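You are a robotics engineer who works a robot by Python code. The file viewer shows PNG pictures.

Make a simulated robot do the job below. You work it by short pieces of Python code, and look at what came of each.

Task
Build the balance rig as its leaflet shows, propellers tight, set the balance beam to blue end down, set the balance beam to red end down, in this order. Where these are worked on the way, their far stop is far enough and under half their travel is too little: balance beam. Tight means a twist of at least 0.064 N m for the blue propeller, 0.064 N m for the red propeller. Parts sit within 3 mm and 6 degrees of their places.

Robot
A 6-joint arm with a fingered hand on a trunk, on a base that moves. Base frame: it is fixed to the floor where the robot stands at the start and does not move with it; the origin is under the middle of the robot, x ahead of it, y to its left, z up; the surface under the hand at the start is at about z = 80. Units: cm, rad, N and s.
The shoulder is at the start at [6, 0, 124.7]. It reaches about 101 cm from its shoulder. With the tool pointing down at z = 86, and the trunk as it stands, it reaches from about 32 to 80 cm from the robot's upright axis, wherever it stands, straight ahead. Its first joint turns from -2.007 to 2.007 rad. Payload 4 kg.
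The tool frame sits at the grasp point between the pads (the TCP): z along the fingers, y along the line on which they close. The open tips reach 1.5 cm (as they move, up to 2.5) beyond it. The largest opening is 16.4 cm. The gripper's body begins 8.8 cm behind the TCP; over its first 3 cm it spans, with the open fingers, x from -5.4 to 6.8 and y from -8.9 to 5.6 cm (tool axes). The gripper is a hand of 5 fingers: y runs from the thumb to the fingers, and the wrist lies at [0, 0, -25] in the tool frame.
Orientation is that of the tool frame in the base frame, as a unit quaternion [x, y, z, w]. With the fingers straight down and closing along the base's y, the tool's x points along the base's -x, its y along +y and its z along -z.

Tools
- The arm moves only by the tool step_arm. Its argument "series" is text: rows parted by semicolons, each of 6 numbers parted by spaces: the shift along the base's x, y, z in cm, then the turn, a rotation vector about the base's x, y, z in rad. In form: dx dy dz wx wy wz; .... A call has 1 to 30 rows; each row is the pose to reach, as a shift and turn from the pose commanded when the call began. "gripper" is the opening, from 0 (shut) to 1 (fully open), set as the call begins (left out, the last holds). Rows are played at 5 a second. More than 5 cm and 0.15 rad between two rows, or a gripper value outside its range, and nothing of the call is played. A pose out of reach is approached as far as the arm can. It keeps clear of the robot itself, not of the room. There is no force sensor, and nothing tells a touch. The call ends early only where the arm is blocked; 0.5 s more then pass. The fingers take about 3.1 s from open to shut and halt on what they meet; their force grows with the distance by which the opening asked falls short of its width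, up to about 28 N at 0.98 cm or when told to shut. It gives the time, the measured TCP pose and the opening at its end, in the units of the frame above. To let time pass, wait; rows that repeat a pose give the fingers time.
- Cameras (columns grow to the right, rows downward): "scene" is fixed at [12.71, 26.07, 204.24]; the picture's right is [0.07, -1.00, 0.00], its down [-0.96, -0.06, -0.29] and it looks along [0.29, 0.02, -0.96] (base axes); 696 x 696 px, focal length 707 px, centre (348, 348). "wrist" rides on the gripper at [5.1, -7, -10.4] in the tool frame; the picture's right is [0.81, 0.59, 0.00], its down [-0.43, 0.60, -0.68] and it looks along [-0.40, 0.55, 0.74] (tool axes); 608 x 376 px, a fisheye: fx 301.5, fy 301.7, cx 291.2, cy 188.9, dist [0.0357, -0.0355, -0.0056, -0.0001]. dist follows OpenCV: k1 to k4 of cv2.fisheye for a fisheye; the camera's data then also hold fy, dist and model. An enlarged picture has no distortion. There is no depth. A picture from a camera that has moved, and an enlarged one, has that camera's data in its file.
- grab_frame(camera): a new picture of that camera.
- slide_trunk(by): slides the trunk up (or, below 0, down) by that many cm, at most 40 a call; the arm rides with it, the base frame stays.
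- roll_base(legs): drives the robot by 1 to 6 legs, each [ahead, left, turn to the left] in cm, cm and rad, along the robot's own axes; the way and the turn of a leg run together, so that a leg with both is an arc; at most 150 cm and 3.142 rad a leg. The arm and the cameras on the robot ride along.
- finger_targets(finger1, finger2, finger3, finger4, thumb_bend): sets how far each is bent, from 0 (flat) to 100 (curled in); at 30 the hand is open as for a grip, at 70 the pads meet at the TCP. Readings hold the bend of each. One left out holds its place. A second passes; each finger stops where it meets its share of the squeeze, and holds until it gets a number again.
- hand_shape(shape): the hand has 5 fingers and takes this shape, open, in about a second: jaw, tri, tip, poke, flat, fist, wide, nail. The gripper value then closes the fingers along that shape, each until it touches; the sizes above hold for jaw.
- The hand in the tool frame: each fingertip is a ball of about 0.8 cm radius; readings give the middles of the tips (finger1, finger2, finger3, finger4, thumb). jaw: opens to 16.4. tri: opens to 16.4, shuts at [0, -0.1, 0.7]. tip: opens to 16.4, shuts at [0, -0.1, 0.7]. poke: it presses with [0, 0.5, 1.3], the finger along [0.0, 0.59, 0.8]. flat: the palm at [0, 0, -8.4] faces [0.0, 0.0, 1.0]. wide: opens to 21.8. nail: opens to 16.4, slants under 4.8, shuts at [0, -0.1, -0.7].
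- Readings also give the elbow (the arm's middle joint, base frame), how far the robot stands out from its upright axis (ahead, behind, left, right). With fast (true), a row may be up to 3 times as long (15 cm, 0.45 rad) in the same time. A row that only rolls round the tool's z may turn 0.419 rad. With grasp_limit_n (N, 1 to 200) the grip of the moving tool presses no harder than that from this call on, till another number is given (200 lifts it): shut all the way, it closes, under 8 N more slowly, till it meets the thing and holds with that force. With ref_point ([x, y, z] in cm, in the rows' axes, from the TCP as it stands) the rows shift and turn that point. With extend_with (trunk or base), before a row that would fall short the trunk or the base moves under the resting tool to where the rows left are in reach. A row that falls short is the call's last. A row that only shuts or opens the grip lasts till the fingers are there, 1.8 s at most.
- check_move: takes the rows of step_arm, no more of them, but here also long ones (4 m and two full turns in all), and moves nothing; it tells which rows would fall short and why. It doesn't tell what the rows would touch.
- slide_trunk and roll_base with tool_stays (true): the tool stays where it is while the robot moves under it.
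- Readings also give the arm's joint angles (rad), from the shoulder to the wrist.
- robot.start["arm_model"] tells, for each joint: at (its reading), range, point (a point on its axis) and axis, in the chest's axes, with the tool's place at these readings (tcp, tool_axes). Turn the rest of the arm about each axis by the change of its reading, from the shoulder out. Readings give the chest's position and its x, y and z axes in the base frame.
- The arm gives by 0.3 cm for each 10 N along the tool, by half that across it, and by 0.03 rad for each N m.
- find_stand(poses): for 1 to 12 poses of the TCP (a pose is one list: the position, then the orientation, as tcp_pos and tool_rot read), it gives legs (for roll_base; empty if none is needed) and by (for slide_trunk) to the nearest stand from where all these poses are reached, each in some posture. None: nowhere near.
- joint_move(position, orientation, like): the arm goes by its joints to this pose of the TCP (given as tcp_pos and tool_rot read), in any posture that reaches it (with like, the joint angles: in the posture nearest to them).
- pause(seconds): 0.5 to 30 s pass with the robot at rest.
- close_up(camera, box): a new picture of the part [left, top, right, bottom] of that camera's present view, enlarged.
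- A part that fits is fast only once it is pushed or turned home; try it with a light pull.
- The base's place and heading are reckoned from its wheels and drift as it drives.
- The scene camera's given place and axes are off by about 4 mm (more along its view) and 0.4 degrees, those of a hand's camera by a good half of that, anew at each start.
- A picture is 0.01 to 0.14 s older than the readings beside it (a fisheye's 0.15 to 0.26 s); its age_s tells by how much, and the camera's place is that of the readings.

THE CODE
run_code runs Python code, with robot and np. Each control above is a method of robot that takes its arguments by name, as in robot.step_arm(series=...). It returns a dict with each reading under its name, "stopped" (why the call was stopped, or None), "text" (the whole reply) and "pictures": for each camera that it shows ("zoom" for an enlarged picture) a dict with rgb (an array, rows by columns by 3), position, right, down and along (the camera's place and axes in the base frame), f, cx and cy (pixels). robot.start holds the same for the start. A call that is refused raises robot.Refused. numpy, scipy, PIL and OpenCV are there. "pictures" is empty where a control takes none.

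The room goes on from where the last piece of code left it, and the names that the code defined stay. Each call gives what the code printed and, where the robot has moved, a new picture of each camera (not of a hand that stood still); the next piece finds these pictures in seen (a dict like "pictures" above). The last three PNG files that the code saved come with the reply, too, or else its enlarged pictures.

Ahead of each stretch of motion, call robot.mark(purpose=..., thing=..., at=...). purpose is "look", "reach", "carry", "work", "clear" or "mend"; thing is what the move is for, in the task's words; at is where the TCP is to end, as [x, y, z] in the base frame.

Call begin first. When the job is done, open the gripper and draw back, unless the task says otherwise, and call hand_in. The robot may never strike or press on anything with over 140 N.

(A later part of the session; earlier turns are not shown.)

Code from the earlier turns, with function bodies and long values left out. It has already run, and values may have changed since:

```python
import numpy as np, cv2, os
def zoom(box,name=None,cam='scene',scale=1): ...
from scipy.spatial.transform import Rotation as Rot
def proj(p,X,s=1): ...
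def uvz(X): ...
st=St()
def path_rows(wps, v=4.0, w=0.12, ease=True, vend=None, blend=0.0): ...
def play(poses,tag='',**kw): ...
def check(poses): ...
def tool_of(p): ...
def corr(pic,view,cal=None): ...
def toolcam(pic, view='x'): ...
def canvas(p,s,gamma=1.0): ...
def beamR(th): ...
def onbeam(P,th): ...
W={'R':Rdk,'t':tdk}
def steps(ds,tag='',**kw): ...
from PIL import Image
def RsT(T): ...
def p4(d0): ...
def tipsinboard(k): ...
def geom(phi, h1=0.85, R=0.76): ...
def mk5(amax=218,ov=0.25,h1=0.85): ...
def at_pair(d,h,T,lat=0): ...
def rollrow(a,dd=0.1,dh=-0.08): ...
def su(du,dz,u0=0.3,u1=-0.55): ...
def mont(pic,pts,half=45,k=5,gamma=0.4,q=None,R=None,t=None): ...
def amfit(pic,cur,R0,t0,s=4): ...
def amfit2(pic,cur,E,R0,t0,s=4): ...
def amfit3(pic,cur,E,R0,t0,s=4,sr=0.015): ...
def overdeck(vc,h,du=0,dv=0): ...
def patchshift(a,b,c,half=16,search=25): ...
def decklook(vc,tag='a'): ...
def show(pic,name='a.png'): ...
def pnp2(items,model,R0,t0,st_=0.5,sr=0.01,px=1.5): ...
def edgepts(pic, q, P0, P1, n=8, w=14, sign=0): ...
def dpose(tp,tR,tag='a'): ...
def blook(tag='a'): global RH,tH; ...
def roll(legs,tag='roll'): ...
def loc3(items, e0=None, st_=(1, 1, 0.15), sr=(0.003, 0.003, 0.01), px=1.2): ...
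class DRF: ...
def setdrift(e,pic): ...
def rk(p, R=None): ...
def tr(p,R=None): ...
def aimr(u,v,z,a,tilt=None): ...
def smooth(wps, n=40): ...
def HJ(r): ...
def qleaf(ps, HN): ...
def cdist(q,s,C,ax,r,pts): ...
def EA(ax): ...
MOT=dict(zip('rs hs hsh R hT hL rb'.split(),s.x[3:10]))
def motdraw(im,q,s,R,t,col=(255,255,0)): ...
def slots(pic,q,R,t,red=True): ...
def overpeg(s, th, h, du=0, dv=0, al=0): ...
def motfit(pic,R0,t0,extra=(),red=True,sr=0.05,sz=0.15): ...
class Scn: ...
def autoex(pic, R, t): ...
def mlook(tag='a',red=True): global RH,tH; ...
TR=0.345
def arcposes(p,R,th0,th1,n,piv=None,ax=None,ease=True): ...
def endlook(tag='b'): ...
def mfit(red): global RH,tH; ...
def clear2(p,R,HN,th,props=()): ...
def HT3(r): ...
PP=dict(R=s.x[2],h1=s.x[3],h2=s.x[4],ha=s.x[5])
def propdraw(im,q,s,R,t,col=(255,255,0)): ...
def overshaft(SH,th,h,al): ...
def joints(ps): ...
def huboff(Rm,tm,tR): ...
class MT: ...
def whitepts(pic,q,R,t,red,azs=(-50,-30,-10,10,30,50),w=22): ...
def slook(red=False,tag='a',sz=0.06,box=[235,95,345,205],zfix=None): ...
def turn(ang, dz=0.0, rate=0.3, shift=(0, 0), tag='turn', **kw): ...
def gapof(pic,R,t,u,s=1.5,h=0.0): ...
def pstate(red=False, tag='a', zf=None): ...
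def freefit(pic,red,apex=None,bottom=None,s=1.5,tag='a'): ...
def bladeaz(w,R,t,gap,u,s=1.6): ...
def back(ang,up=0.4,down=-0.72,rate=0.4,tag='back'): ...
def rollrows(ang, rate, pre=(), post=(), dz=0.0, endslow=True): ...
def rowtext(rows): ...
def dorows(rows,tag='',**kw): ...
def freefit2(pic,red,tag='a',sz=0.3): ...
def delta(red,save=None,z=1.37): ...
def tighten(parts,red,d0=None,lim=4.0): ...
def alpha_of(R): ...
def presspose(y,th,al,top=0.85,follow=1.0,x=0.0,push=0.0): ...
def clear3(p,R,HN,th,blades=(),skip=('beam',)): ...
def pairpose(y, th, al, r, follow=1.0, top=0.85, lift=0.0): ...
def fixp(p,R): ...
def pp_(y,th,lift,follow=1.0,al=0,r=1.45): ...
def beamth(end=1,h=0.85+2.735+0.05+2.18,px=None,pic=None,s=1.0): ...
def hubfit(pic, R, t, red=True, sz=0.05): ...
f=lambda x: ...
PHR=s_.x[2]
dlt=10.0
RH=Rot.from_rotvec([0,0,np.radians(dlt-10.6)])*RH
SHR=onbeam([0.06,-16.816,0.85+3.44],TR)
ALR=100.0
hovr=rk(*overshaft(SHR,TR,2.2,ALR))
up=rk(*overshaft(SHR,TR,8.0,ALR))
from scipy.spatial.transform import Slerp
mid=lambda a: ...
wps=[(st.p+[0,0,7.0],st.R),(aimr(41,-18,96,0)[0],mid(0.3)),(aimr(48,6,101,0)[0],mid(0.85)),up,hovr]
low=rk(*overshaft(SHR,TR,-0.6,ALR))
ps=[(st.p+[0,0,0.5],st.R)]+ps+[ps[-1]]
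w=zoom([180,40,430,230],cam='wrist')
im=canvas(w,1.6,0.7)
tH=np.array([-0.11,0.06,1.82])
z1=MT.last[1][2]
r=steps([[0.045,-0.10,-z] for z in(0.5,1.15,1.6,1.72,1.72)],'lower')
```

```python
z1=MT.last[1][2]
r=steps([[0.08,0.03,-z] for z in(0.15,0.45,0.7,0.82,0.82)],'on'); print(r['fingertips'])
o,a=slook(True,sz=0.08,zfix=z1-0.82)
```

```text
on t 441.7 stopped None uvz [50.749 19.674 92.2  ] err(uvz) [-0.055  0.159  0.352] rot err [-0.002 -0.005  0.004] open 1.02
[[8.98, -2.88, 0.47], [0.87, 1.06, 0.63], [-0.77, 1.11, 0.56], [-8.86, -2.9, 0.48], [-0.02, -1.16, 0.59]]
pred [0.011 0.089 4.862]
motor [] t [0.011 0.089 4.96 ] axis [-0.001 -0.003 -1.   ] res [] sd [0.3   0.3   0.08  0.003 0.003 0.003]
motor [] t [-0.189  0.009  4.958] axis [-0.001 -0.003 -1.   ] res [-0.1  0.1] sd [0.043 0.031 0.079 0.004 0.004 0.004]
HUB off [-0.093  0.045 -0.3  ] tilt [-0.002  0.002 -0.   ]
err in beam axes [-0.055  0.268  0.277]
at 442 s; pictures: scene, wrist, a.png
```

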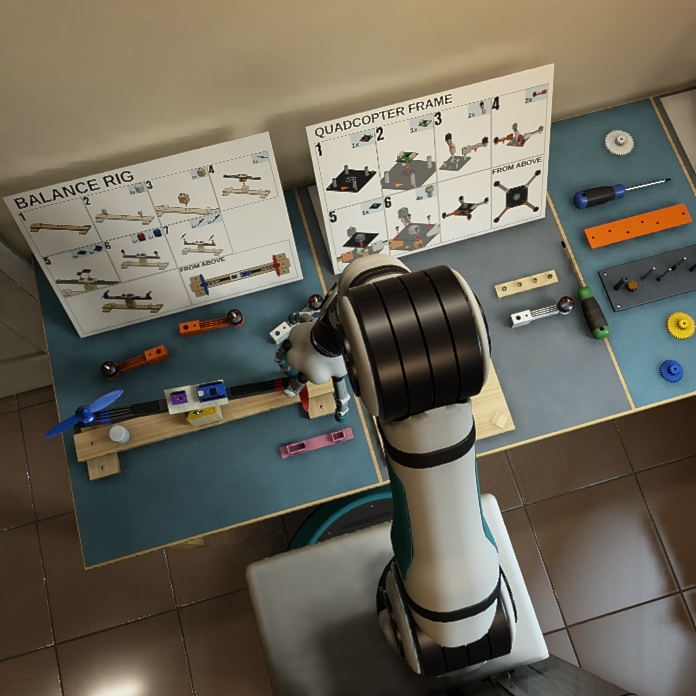

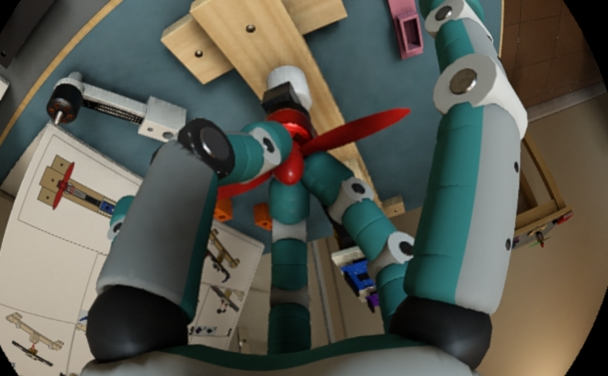

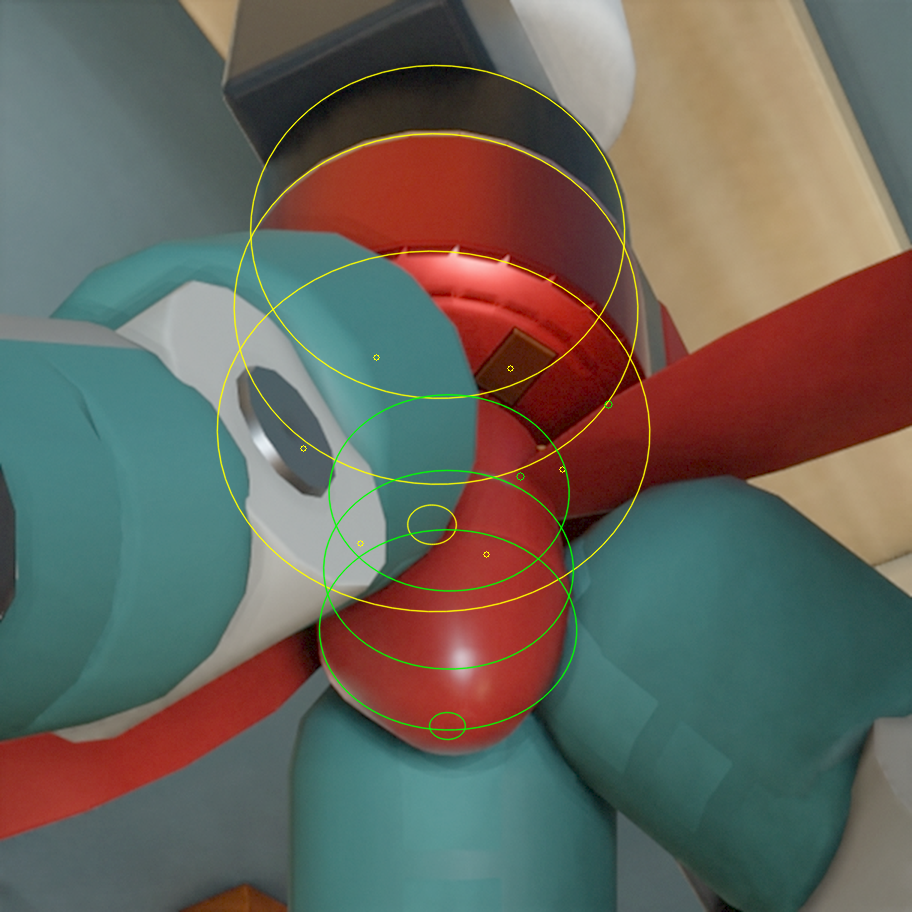

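```python
def rimfit(z0,xy=(-0.12,0.06),slot=None,sz=0.1,tag='a'):
    pic=zoom([235,95,345,205],cam='wrist'); q=toolcam(pic); tp,tR=tool_of(pic); R0=tR.inv()*MT.R; t0=np.r_[xy,z0]
    ex=whitepts(pic,q,R0,t0,True,azs=(-45,-35,-25,-15,-5,5,15,25,35,45),w=14); R,t=motfit(pic,R0,t0,ex,True,sr=0.003,sz=sz); print(len(ex),'rim points'); o,a=huboff(R,t,tR)
    im=canvas(pic,1.5,0.55); motdraw(im,q,1.5,R,t); propdraw(im,q,1.5,RH,tH,(0,255,0)); Image.fromarray(im).save(tag+'.png'); MT.last=(R,t,pic); return o
o=rimfit(5.02); pic1=MT.last[2]
r=steps([[0.03,-0.02,-z] for z in(0.15,0.3,0.38,0.38)],'on'); print(r['fingertips'],W['R'].inv().apply(np.array(r['tcp_pos'])-st.p))
o=rimfit(4.87,tag='b')
```

```text
motor [] t [-0.185  0.034  5.001] axis [-0.001 -0.003 -1.   ] res [ 0.3 -0.3 -0.2  0.8 -0.2 -0.7 -0.4  0.4  0.3  0. ] sd [0.042 0.018 0.088 0.003 0.003 0.003]
10 rim points
HUB off [-0.085  0.021 -0.257] tilt [-0.002  0.002 -0.   ]
on t 442.6 stopped None uvz [50.765 19.689 92.16 ] err(uvz) [-0.069  0.065  0.676] rot err [-0.001 -0.003  0.007] open 1.03
[[8.98, -2.88, 0.47], [0.87, 1.06, 0.63], [-0.77, 1.11, 0.56], [-8.86, -2.9, 0.48], [-0.02, -1.16, 0.59]] [-0.069  0.289  0.614]
motor [] t [-0.145 -0.014  4.884] axis [-0.001 -0.    -1.   ] res [-0.  -0.3 -0.1  0.7  0.1 -0.4 -0.3  0.3  0.3 -0.3] sd [0.042 0.018 0.088 0.003 0.003 0.003]
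10 rim points
HUB off [-0.05   0.066 -0.374] tilt [-0.001 -0.001 -0.   ]
at 443 s; pictures: scene, wrist, a.png, b.png
```

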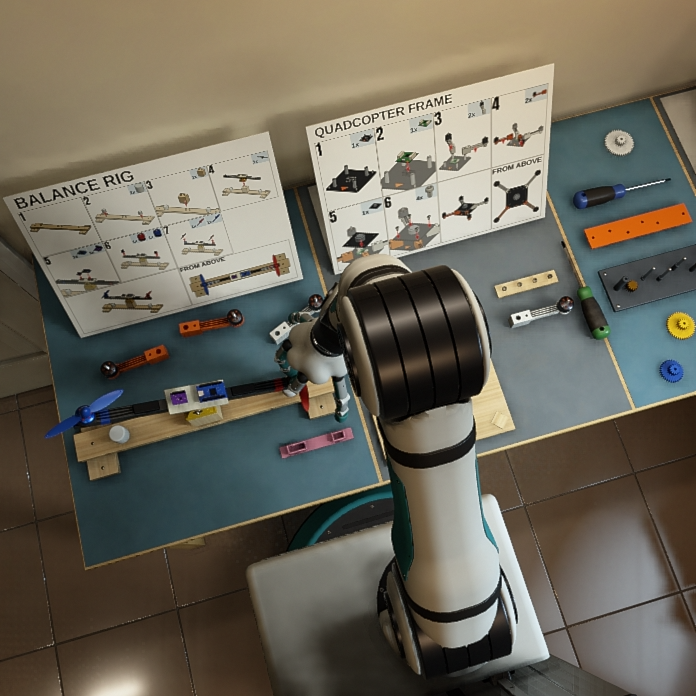

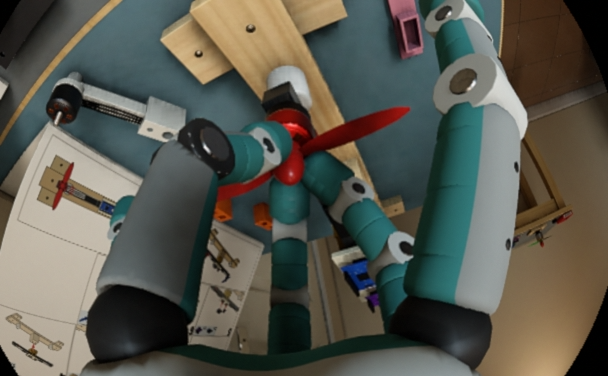

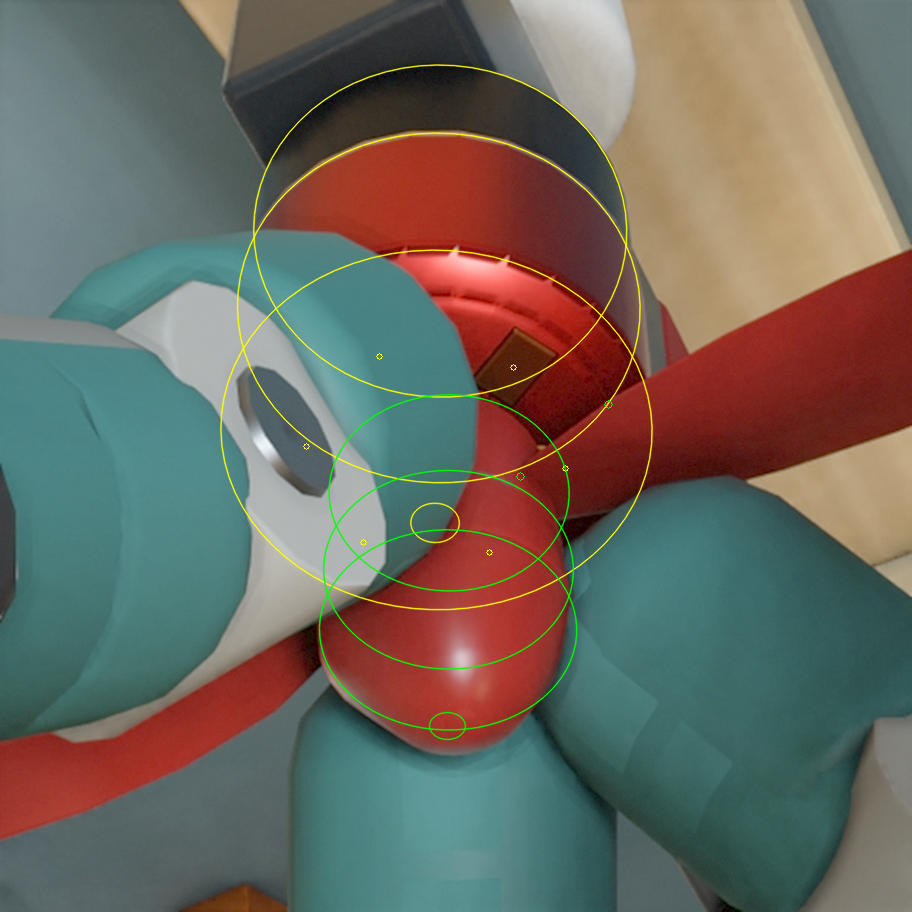

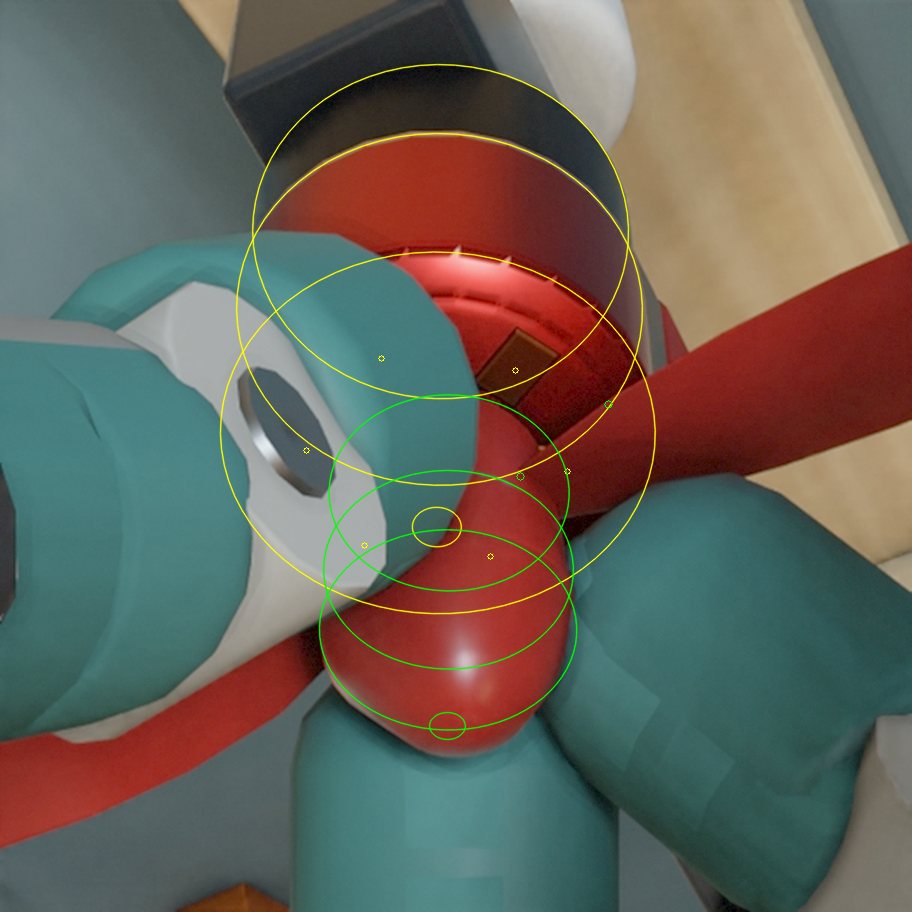

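```python
robot.mark(purpose='work',thing='red propeller',at=[float(x) for x in st.p])
p1=st.p+W['R'].apply([0.14,0.04,0.08]); p0=st.p.copy()
ps=[(p0+(p1-p0)*0.6,st.R),(p1,st.R)]+[(p1+W['R'].apply([0,0,z]),st.R*Rot.from_rotvec([0,0,a])) for z,a in rollrows(1.5,0.35,dz=-0.02)]
rows=[(z,a) for z,a in rollrows(1.5,0.35,dz=-0.02)]
r=play(ps[:2],'centre'); oA=rimfit(4.98,tag='a')
r=dorows([(z,a) for z,a in rows]+[rows[-1]],'turn'); print(r['fingertips'])
oB=rimfit(4.95,xy=(0,0),tag='b')
```

```text
centre t 443.2 stopped None uvz [50.794 19.679 92.19 ] err(uvz) [-0.181  0.044  0.617] rot err [-0.001 -0.003  0.007] open 1.02
motor [] t [-0.164  0.025  4.963] axis [ 0. -0. -1.] res [ 0.4 -0.2 -0.2  0.3  0.1 -0.4 -0.4  0.2  0.4 -0.1] sd [0.042 0.018 0.088 0.003 0.003 0.003]
10 rim points
HUB off [-0.058  0.026 -0.295] tilt [ 0.001 -0.001 -0.   ]
turn t 445.1 stopped None uvz [50.84 19.78 92.19] err(uvz) [-0.134  0.137  0.636] rot err [-0.001 -0.002  0.009] open 1.02
joint -1.052 err in beam axes [-0.134  0.344  0.552]
[[8.98, -2.88, 0.47], [0.87, 1.06, 0.63], [-0.66, 1.06, 0.6], [-8.86, -2.9, 0.48], [-0.02, -1.16, 0.59]]
motor [] t [-0.077 -0.054  4.928] axis [-0.001  0.    -1.   ] res [ 0.5 -0.3 -0.3  0.2  0.1 -0.5 -0.4  0.5  0.2] sd [0.021 0.042 0.092 0.003 0.003 0.003]
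9 rim points
HUB off [ 0.117  0.    -0.33 ] tilt [-0.002  0.001 -0.   ]
at 445 s; pictures: scene, wrist, a.png, b.png
```

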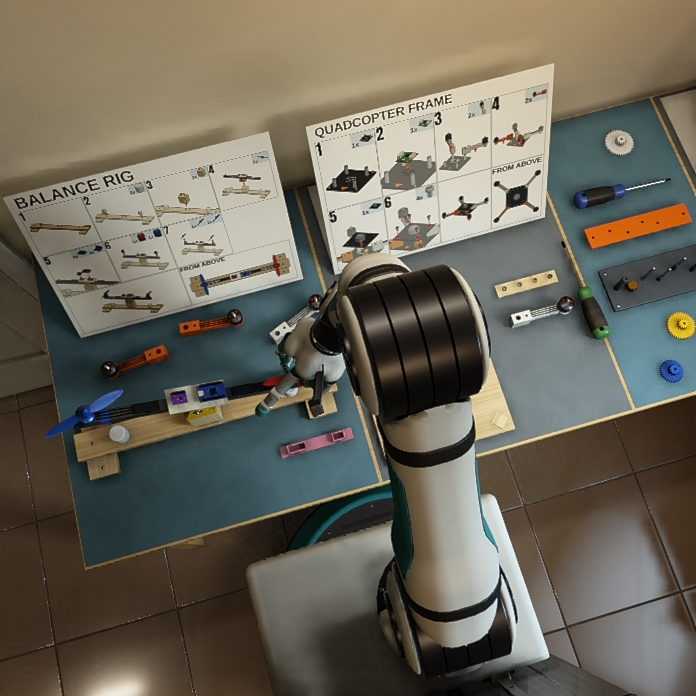

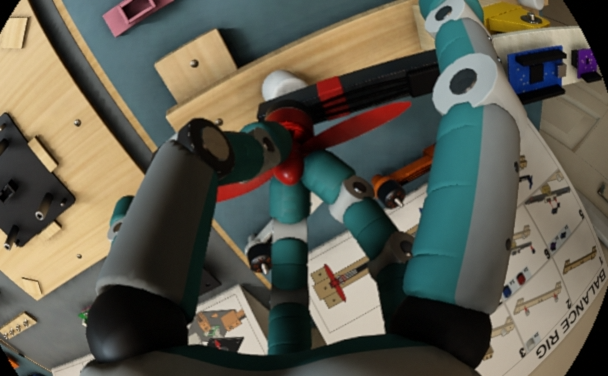

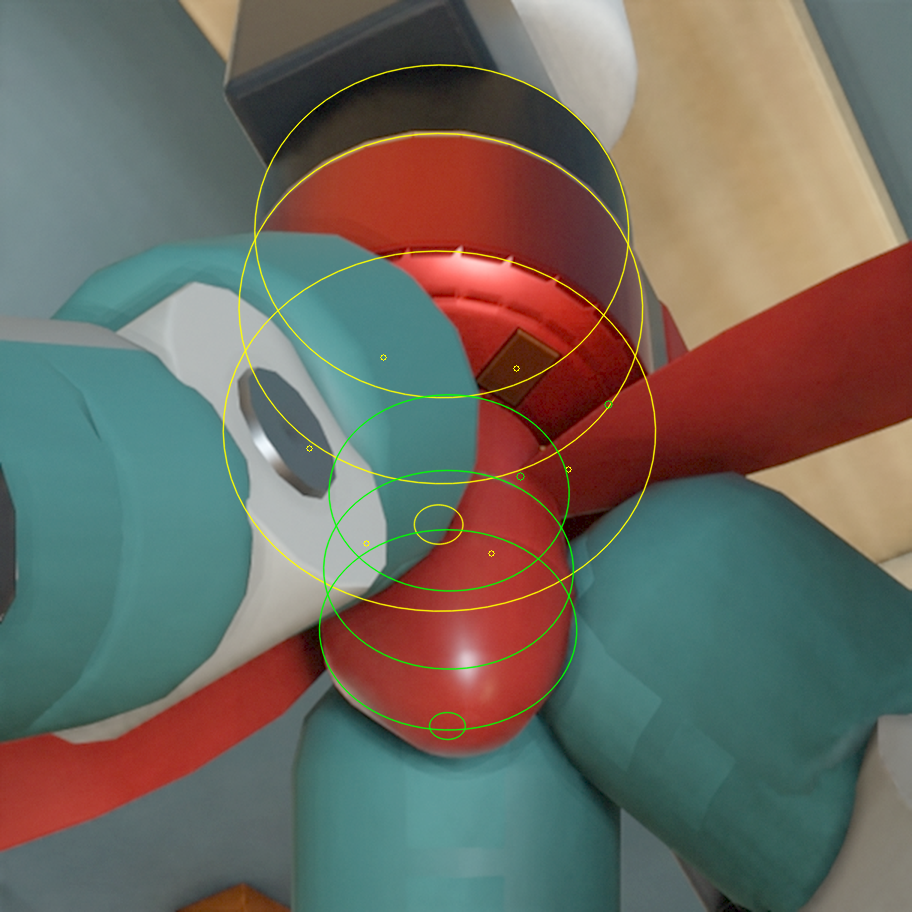

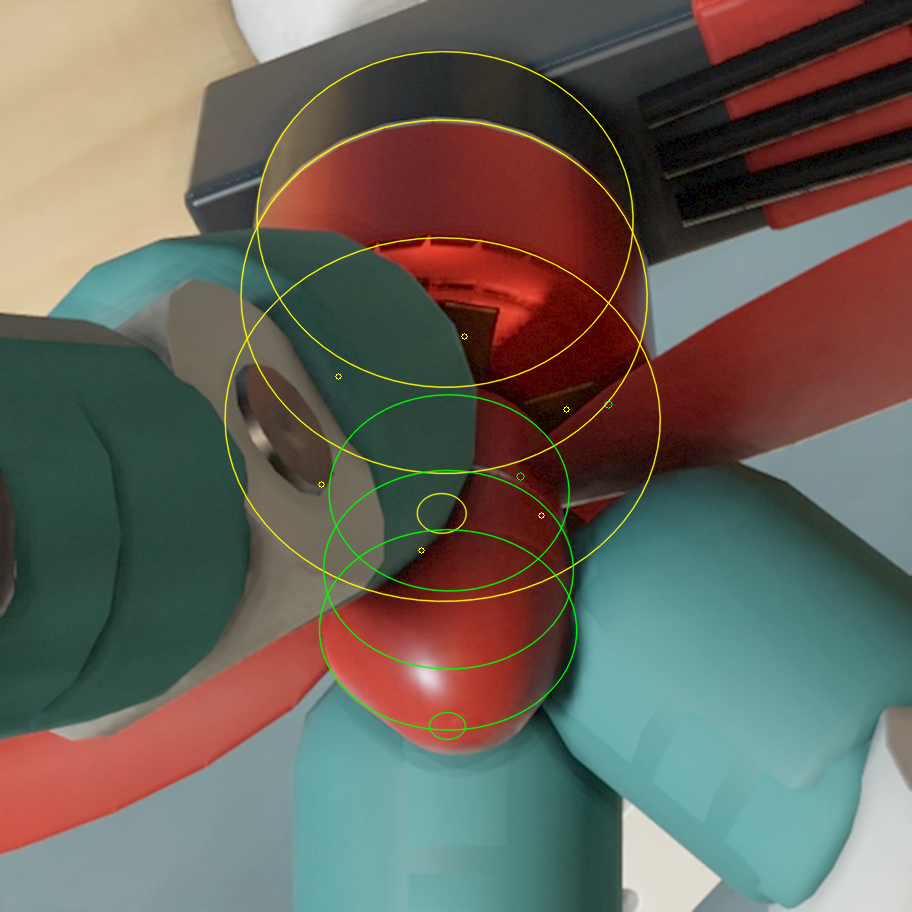

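```python
def seamgap(red=True,tag='a',z0=None,xy=(0,0),gs=(-0.1,0.8)):
    pic=zoom([235,95,345,205],cam='wrist'); q=toolcam(pic); tp,tR=tool_of(pic); R0=tR.inv()*MT.R; t0=np.r_[xy,z0]
    best=max([(len(whitepts(pic,q,R0,t0+[-0.59*b,0.81*b,0],red,azs=(-45,-35,-25,-15,-5,5,15,25,35,45),w=10)),-abs(b),b) for b in np.arange(-0.45,0.46,0.15)]); t0=t0+[-0.59*best[2],0.81*best[2],0]
    ex=whitepts(pic,q,R0,t0,red,azs=(-45,-35,-25,-15,-5,5,15,25,35,45),w=12); sv=globals()['slots']; globals()['slots']=lambda *a,**k:{}
    try: R,t=motfit(pic,R0,t0,ex,red,sr=0.002,sz=0.05)
    finally: globals()['slots']=sv
    ax=R.apply([0,0,1.]); toc=q['position']-t; er=toc-ax*(toc@ax); er/=np.linalg.norm(er); g=cv2.GaussianBlur(pic['rgb'].astype(np.float32),(0,0),0.9)[...,1 if red else 0]; G=np.arange(gs[0],gs[1],0.004); sc_=[]
    for gg in G:
        P=np.array([t+ax*(MOT['hs']+gg+PP['h1'])+Rot.from_rotvec(ax*a).apply(er)*PP['R'] for a in np.radians(np.arange(-36,37,2))]); uv=proj(q,P).astype(np.float32)
        f=lambda dy:cv2.remap(g,uv[None,:,0],uv[None,:,1]+dy,cv2.INTER_CUBIC)[0]; s=f(0)-np.maximum(f(-3.5),f(3.5)); sc_.append(np.sort(s)[-12:].mean())
    gap=G[int(np.argmax(sc_))]; print('rim pts',len(ex),'GAP %.3f score %.1f'%(gap,max(sc_)))
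    im=canvas(pic,1.5,0.5); motdraw(im,q,1.5,R,t); propdraw(im,q,1.5,R,t+ax*(MOT['hs']+gap),(0,255,0)); Image.fromarray(im).save(tag+'.png'); return gap,t
g0,_=seamgap(z0=5.0,xy=(-0.1,0))
rows=rollrows(3.97,0.35,dz=-0.03)
print(robot.check_move(series=rowtext(rows))['text'][:200])
r=dorows(rows+[rows[-1]],'turn'); print(r['fingertips'])
g1,t_=seamgap(z0=4.95,xy=(-0.1,0),tag='b')
```

```text
motor [] t [-0.09  -0.031  4.983] axis [-0.001  0.    -1.   ] res [ 0.4  1.  -0.1 -0.8 -0.7  0.1 -0.  -0.4 -0.1  1.1] sd [0.012 0.022 0.048 0.002 0.002 0.002]
rim pts 10 GAP 0.460 score 13.4
every row is in reach
fingertips at the last pose, as now bent (base frame): [[41.8, 27.1, 88.2], [40.1, 35.4, 91.1], [40.5, 36.8, 91.5], [46.3, 43.5, 93.2], [42.4, 35.7, 90.9]]
turn t 448.2 stopped None uvz [50.887 19.614 92.14 ] err(uvz) [-0.087 -0.038  0.614] rot err [ 0.003 -0.004  0.01 ] open 1.14
joint 2.908 err in beam axes [-0.087  0.172  0.591]
[[8.98, -2.88, 0.47], [0.84, 1.13, 0.63], [-0.75, 1.11, 0.55], [-8.86, -2.9, 0.48], [-0.02, -1.16, 0.59]]
motor [] t [-0.184  0.071  4.946] axis [ 0.     0.002 -1.   ] res [ 0.3 -0.3 -0.2  0.7 -0.1 -0.6 -0.4  0.4  0.3  0. ] sd [0.01  0.023 0.048 0.002 0.002 0.002]
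rim pts 10 GAP 0.368 score 11.4
at 448 s; pictures: scene, wrist, a.png, b.png
```

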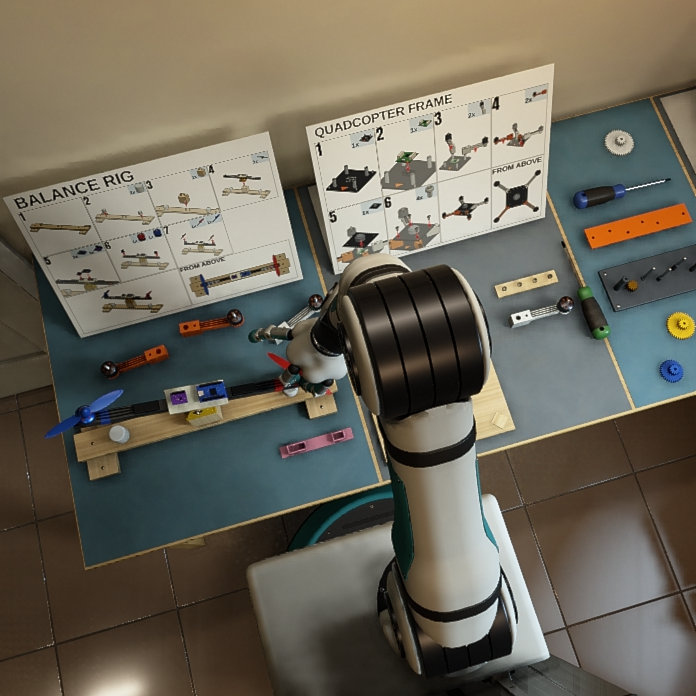

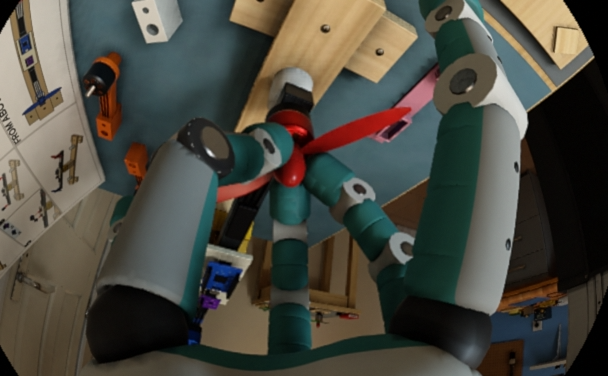

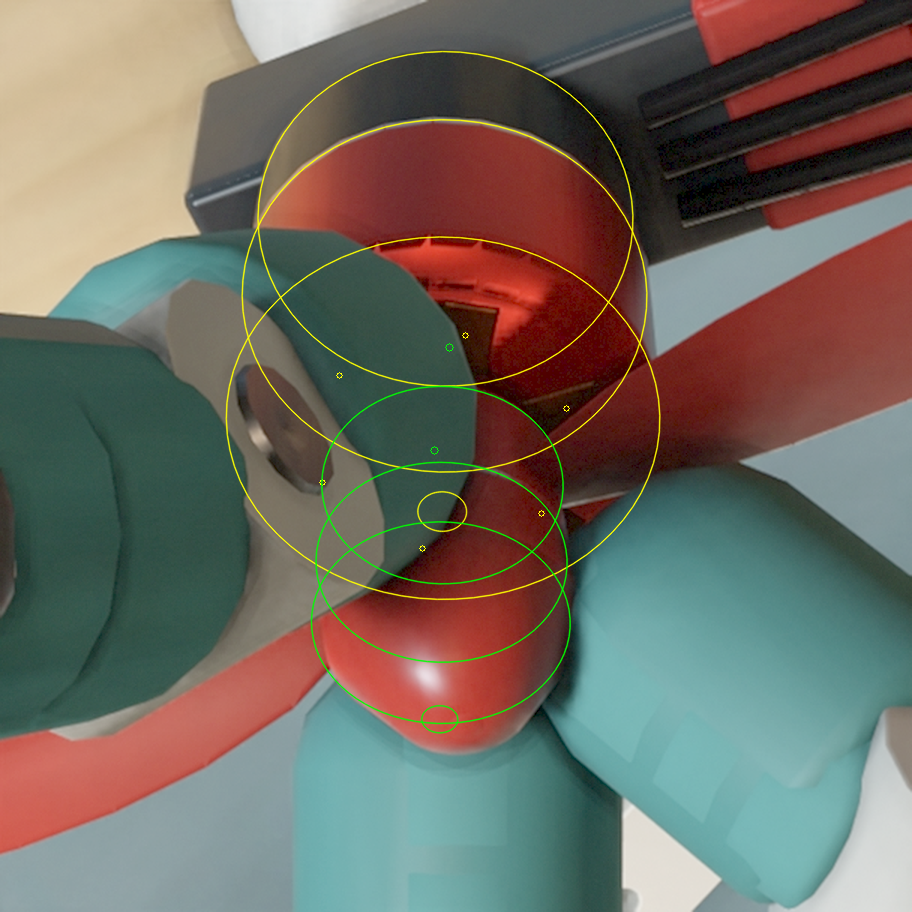

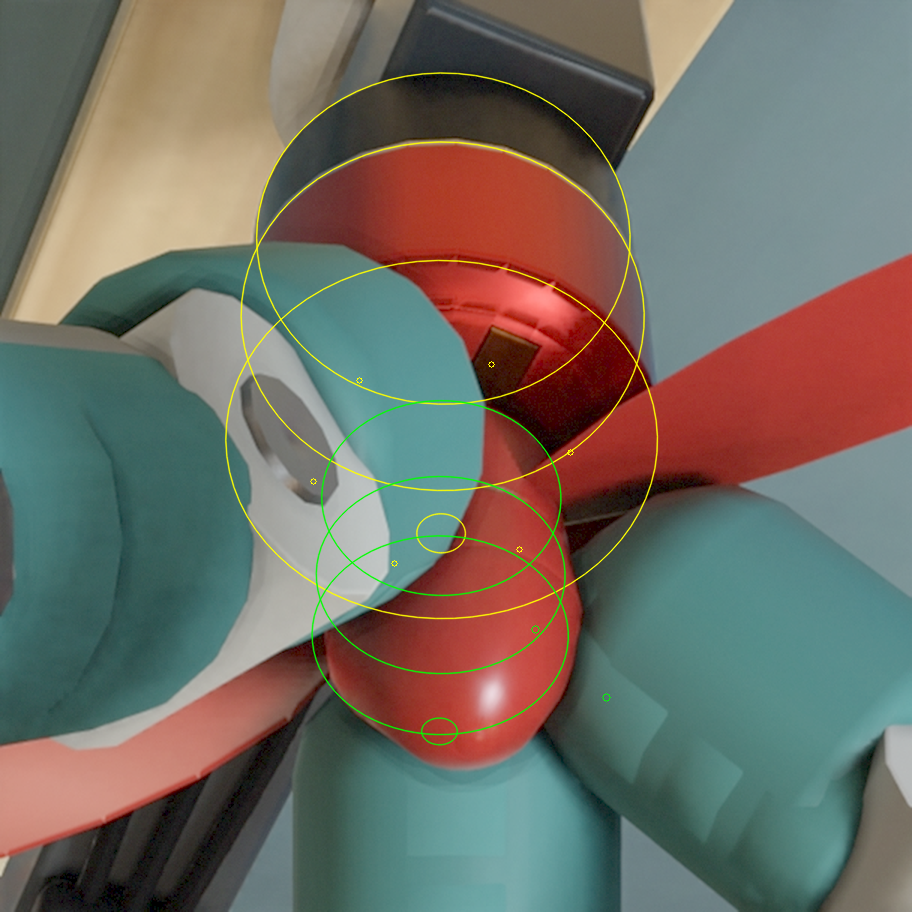

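```python
pA=zoom([235,95,345,205],cam='wrist')
r=dorows([(z,0) for z in(0.35,0.7,0.85,0.85)],'pull')
g2,t2=seamgap(z0=4.95,xy=(-0.1,0.05),tag='b'); print('gap before',g1,'after',g2)
```

```text
pull t 449.1 stopped None uvz [50.733 19.478 92.41 ] err(uvz) [-0.242  0.113  0.084] rot err [ 0.006 -0.001  0.008] open 1.12
joint 2.916 err in beam axes [-0.242  0.135  0.041]
motor [] t [-0.148  0.041  4.942] axis [-0.001  0.005 -1.   ] res [ 0.2  0.1  0.6 -0.4 -0.8 -0.5  0.6  0.2 -0.1  0.3] sd [0.01  0.024 0.048 0.002 0.002 0.002]
rim pts 10 GAP 0.408 score 14.0
gap before 0.36800000000000044 after 0.4080000000000005
at 449 s; pictures: scene, wrist, b.png
```

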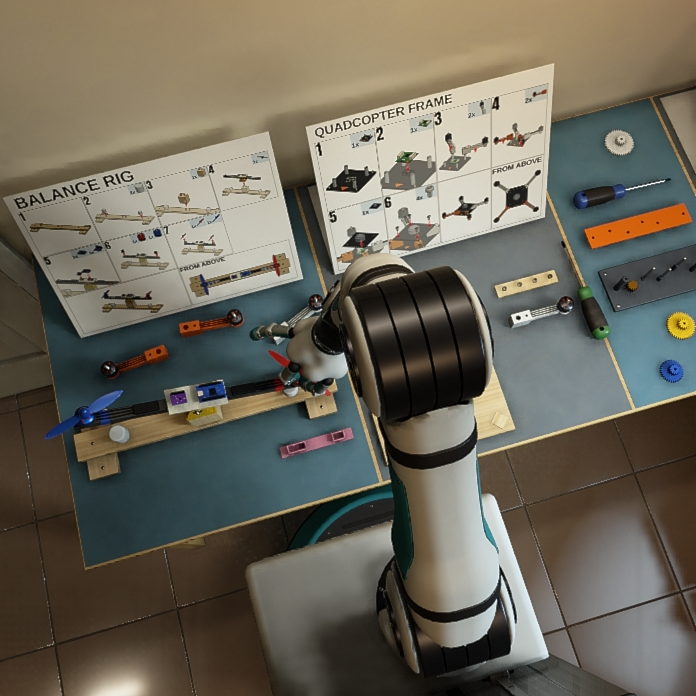

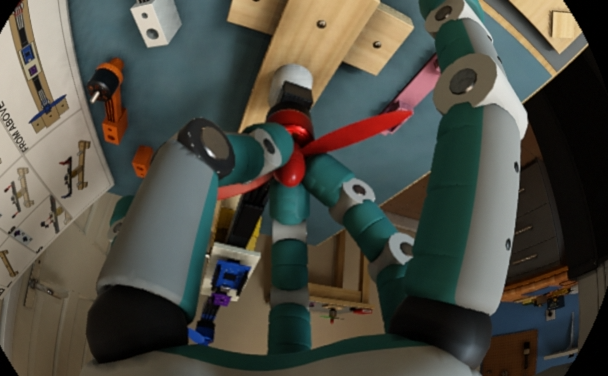

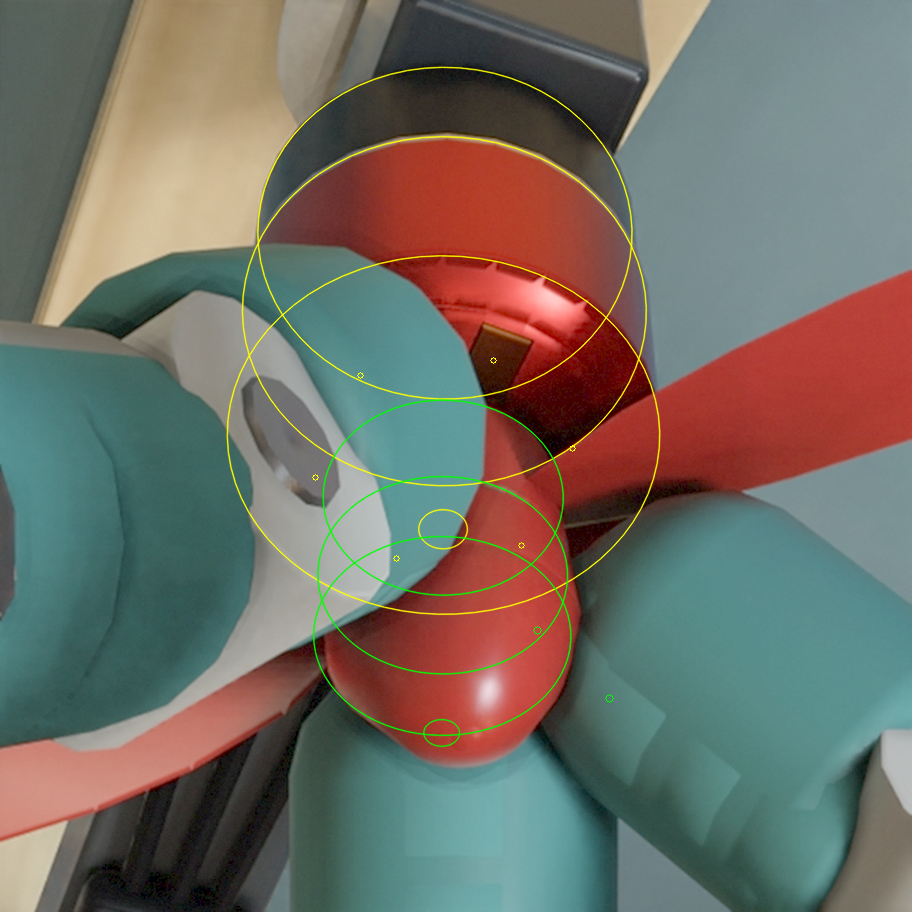

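```python
p=zoom([30,360,150,480]); q=corr(p,'S'); im=canvas(p,1.3,0.8)
for th,c in((TR,(0,255,0)),(TR-0.018,(255,0,0))):
    u=proj(q,onbeam([0,16.816,0.85+2.735+0.05+2.18],th),1.3); print(u); cv2.circle(im,(int(u[0]),int(u[1])),3,c,1)
Image.fromarray(im).save('a.png')
pB=zoom([235,95,345,205],cam='wrist')
Image.fromarray(np.hstack([canvas(pA,1.0,0.5),canvas(pB,1.0,0.5)])).save('b.png')
```

```text
[414.33  376.914]
[408.76  382.282]
at 449 s; pictures: a.png, b.png
```

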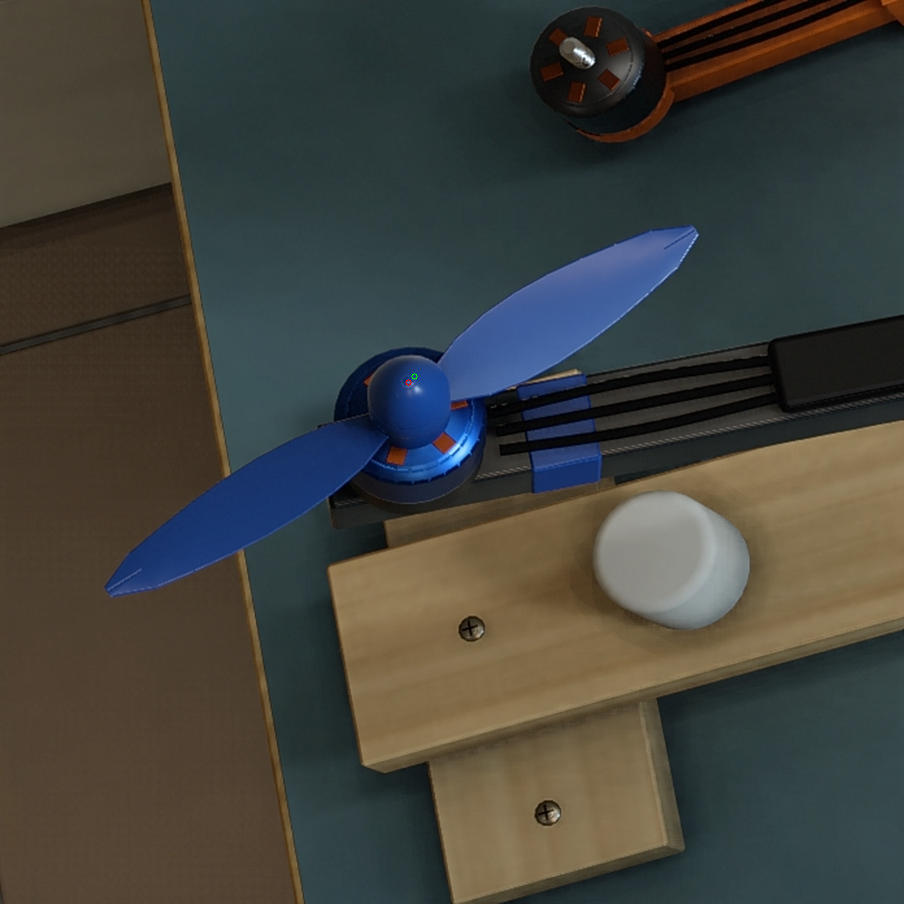

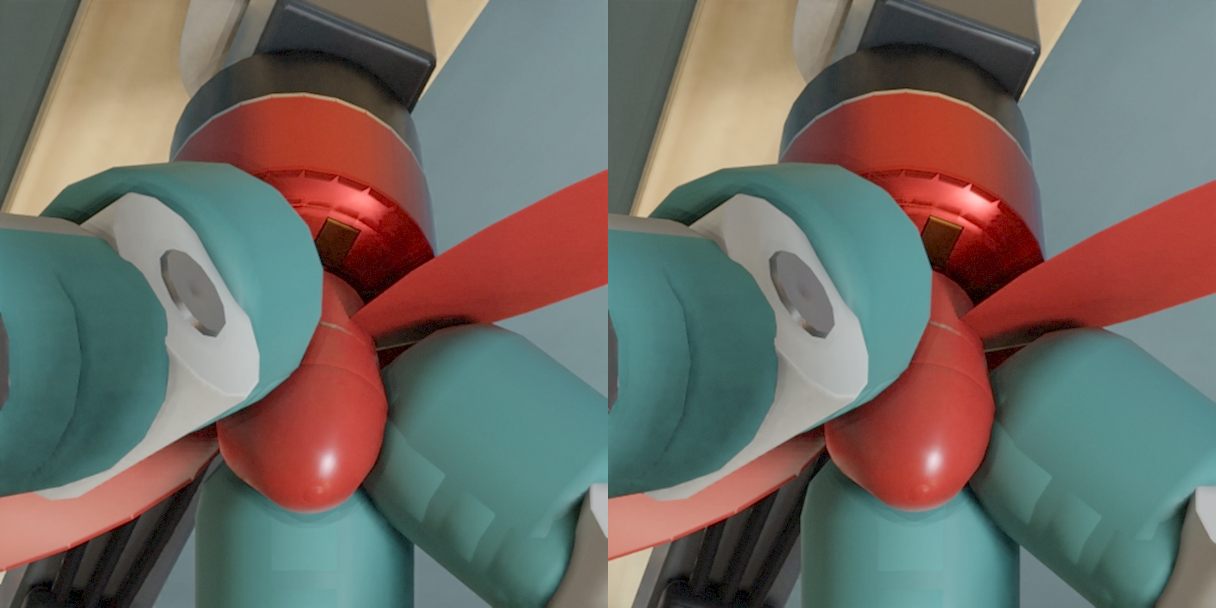

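```python
r=dorows([(z,0) for z in(-0.3,-0.5)],'down')
r=dorows([(z,0) for z in(0.0,0.05,0.1)],'open',gripper=0.22)
pic=zoom([245,105,345,205],cam='wrist'); Image.fromarray(canvas(pic,1.5,0.5)).save('b.png')
g3,t3=seamgap(z0=4.95,xy=(-0.1,0.05),tag='a')
```

```text
down t 450.0 stopped None uvz [50.858 19.561 92.06 ] err(uvz) [-0.117  0.027  0.205] rot err [ 0.004 -0.001  0.005] open 1.12
joint 2.906 err in beam axes [-0.117  0.095  0.184]
open t 451.9 stopped None uvz [50.912 19.595 92.03 ] err(uvz) [-0.063  0.094  0.081] rot err [ 0.003 -0.005  0.004] open 3.62
joint 2.899 err in beam axes [-0.063  0.116  0.044]
motor [] t [-0.198  0.242  4.94 ] axis [-0.003  0.002 -1.   ] res [ 0.7 -0.2 -0.2  0.5 -0.5 -0.7 -0.5  0.7  0.4] sd [0.01  0.025 0.049 0.002 0.002 0.002]
rim pts 9 GAP 0.412 score 35.1
at 452 s; pictures: scene, wrist, b.png, a.png
```

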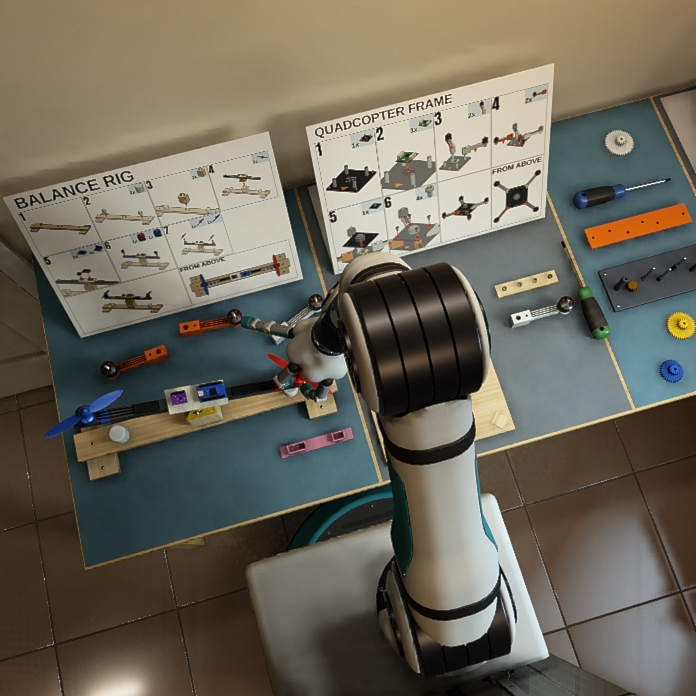

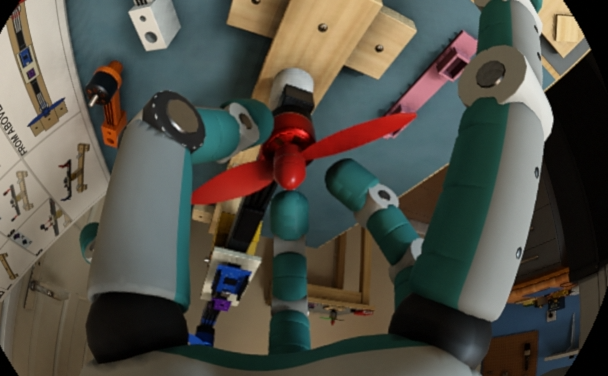

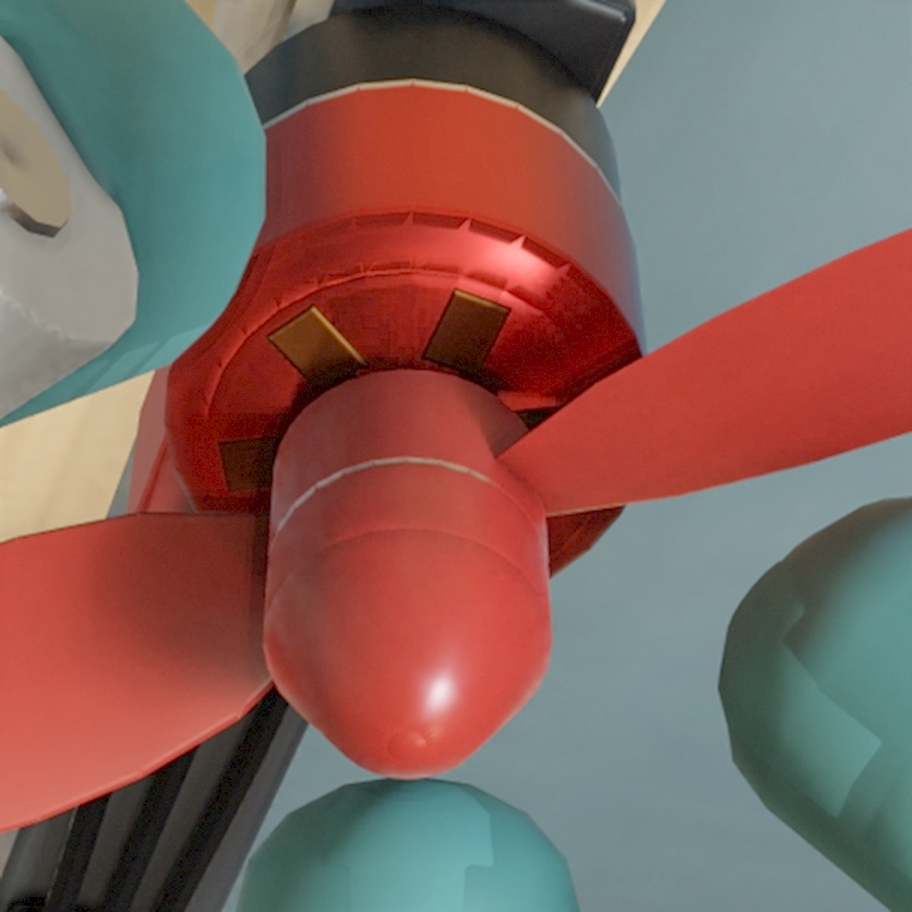

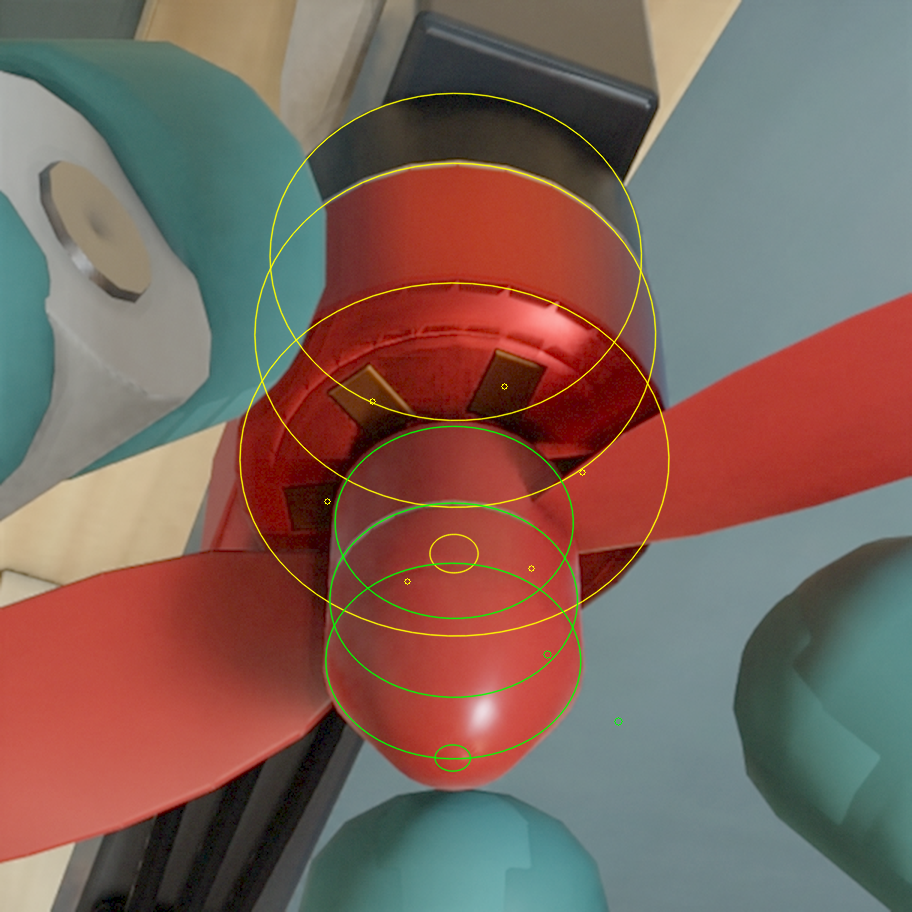

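```python
R_,t_,g=freefit2(pic,True,sz=0.15)
R_,t_,g=freefit(pic,True,tag='b')
dd,_=delta(True,z=t_[2]-MOT['hs']-g-0.42)
```

```text
motor ['E'] t [-0.063  0.067  4.628] axis [-0.003  0.001 -1.   ] res [-0.  0.] sd [0.04  0.087 0.142 0.003 0.003 0.003]
5 rim points
motor ['E'] t [-0.187  0.245  4.921] axis [-0.004 -0.004 -1.   ] res [ 1.   1.4  1.2 -0.2 -1.  -0.6 -0.5] sd [0.012 0.03  0.059 0.004 0.004 0.004]
GAP by seam 0.424 (score 30.8) expected t [-0.165  0.227  4.622]
motor ['E'] t [-0.062  0.065  4.625] axis [-0.003  0.001 -1.   ] res [-0.  0.] sd [0.028 0.06  0.098 0.003 0.003 0.003]
motor ['E'] t [-0.17   0.223  4.865] axis [-0.003 -0.006 -1.   ] res [ 0.8  1.9  1.1 -0.4 -1.1 -0.6 -0.6] sd [0.011 0.027 0.053 0.004 0.004 0.004]
GAP by seam 0.416 (score 31.5)
delta 10.2 (peak 1.00)
at 452 s; pictures: a.png, b.png
```

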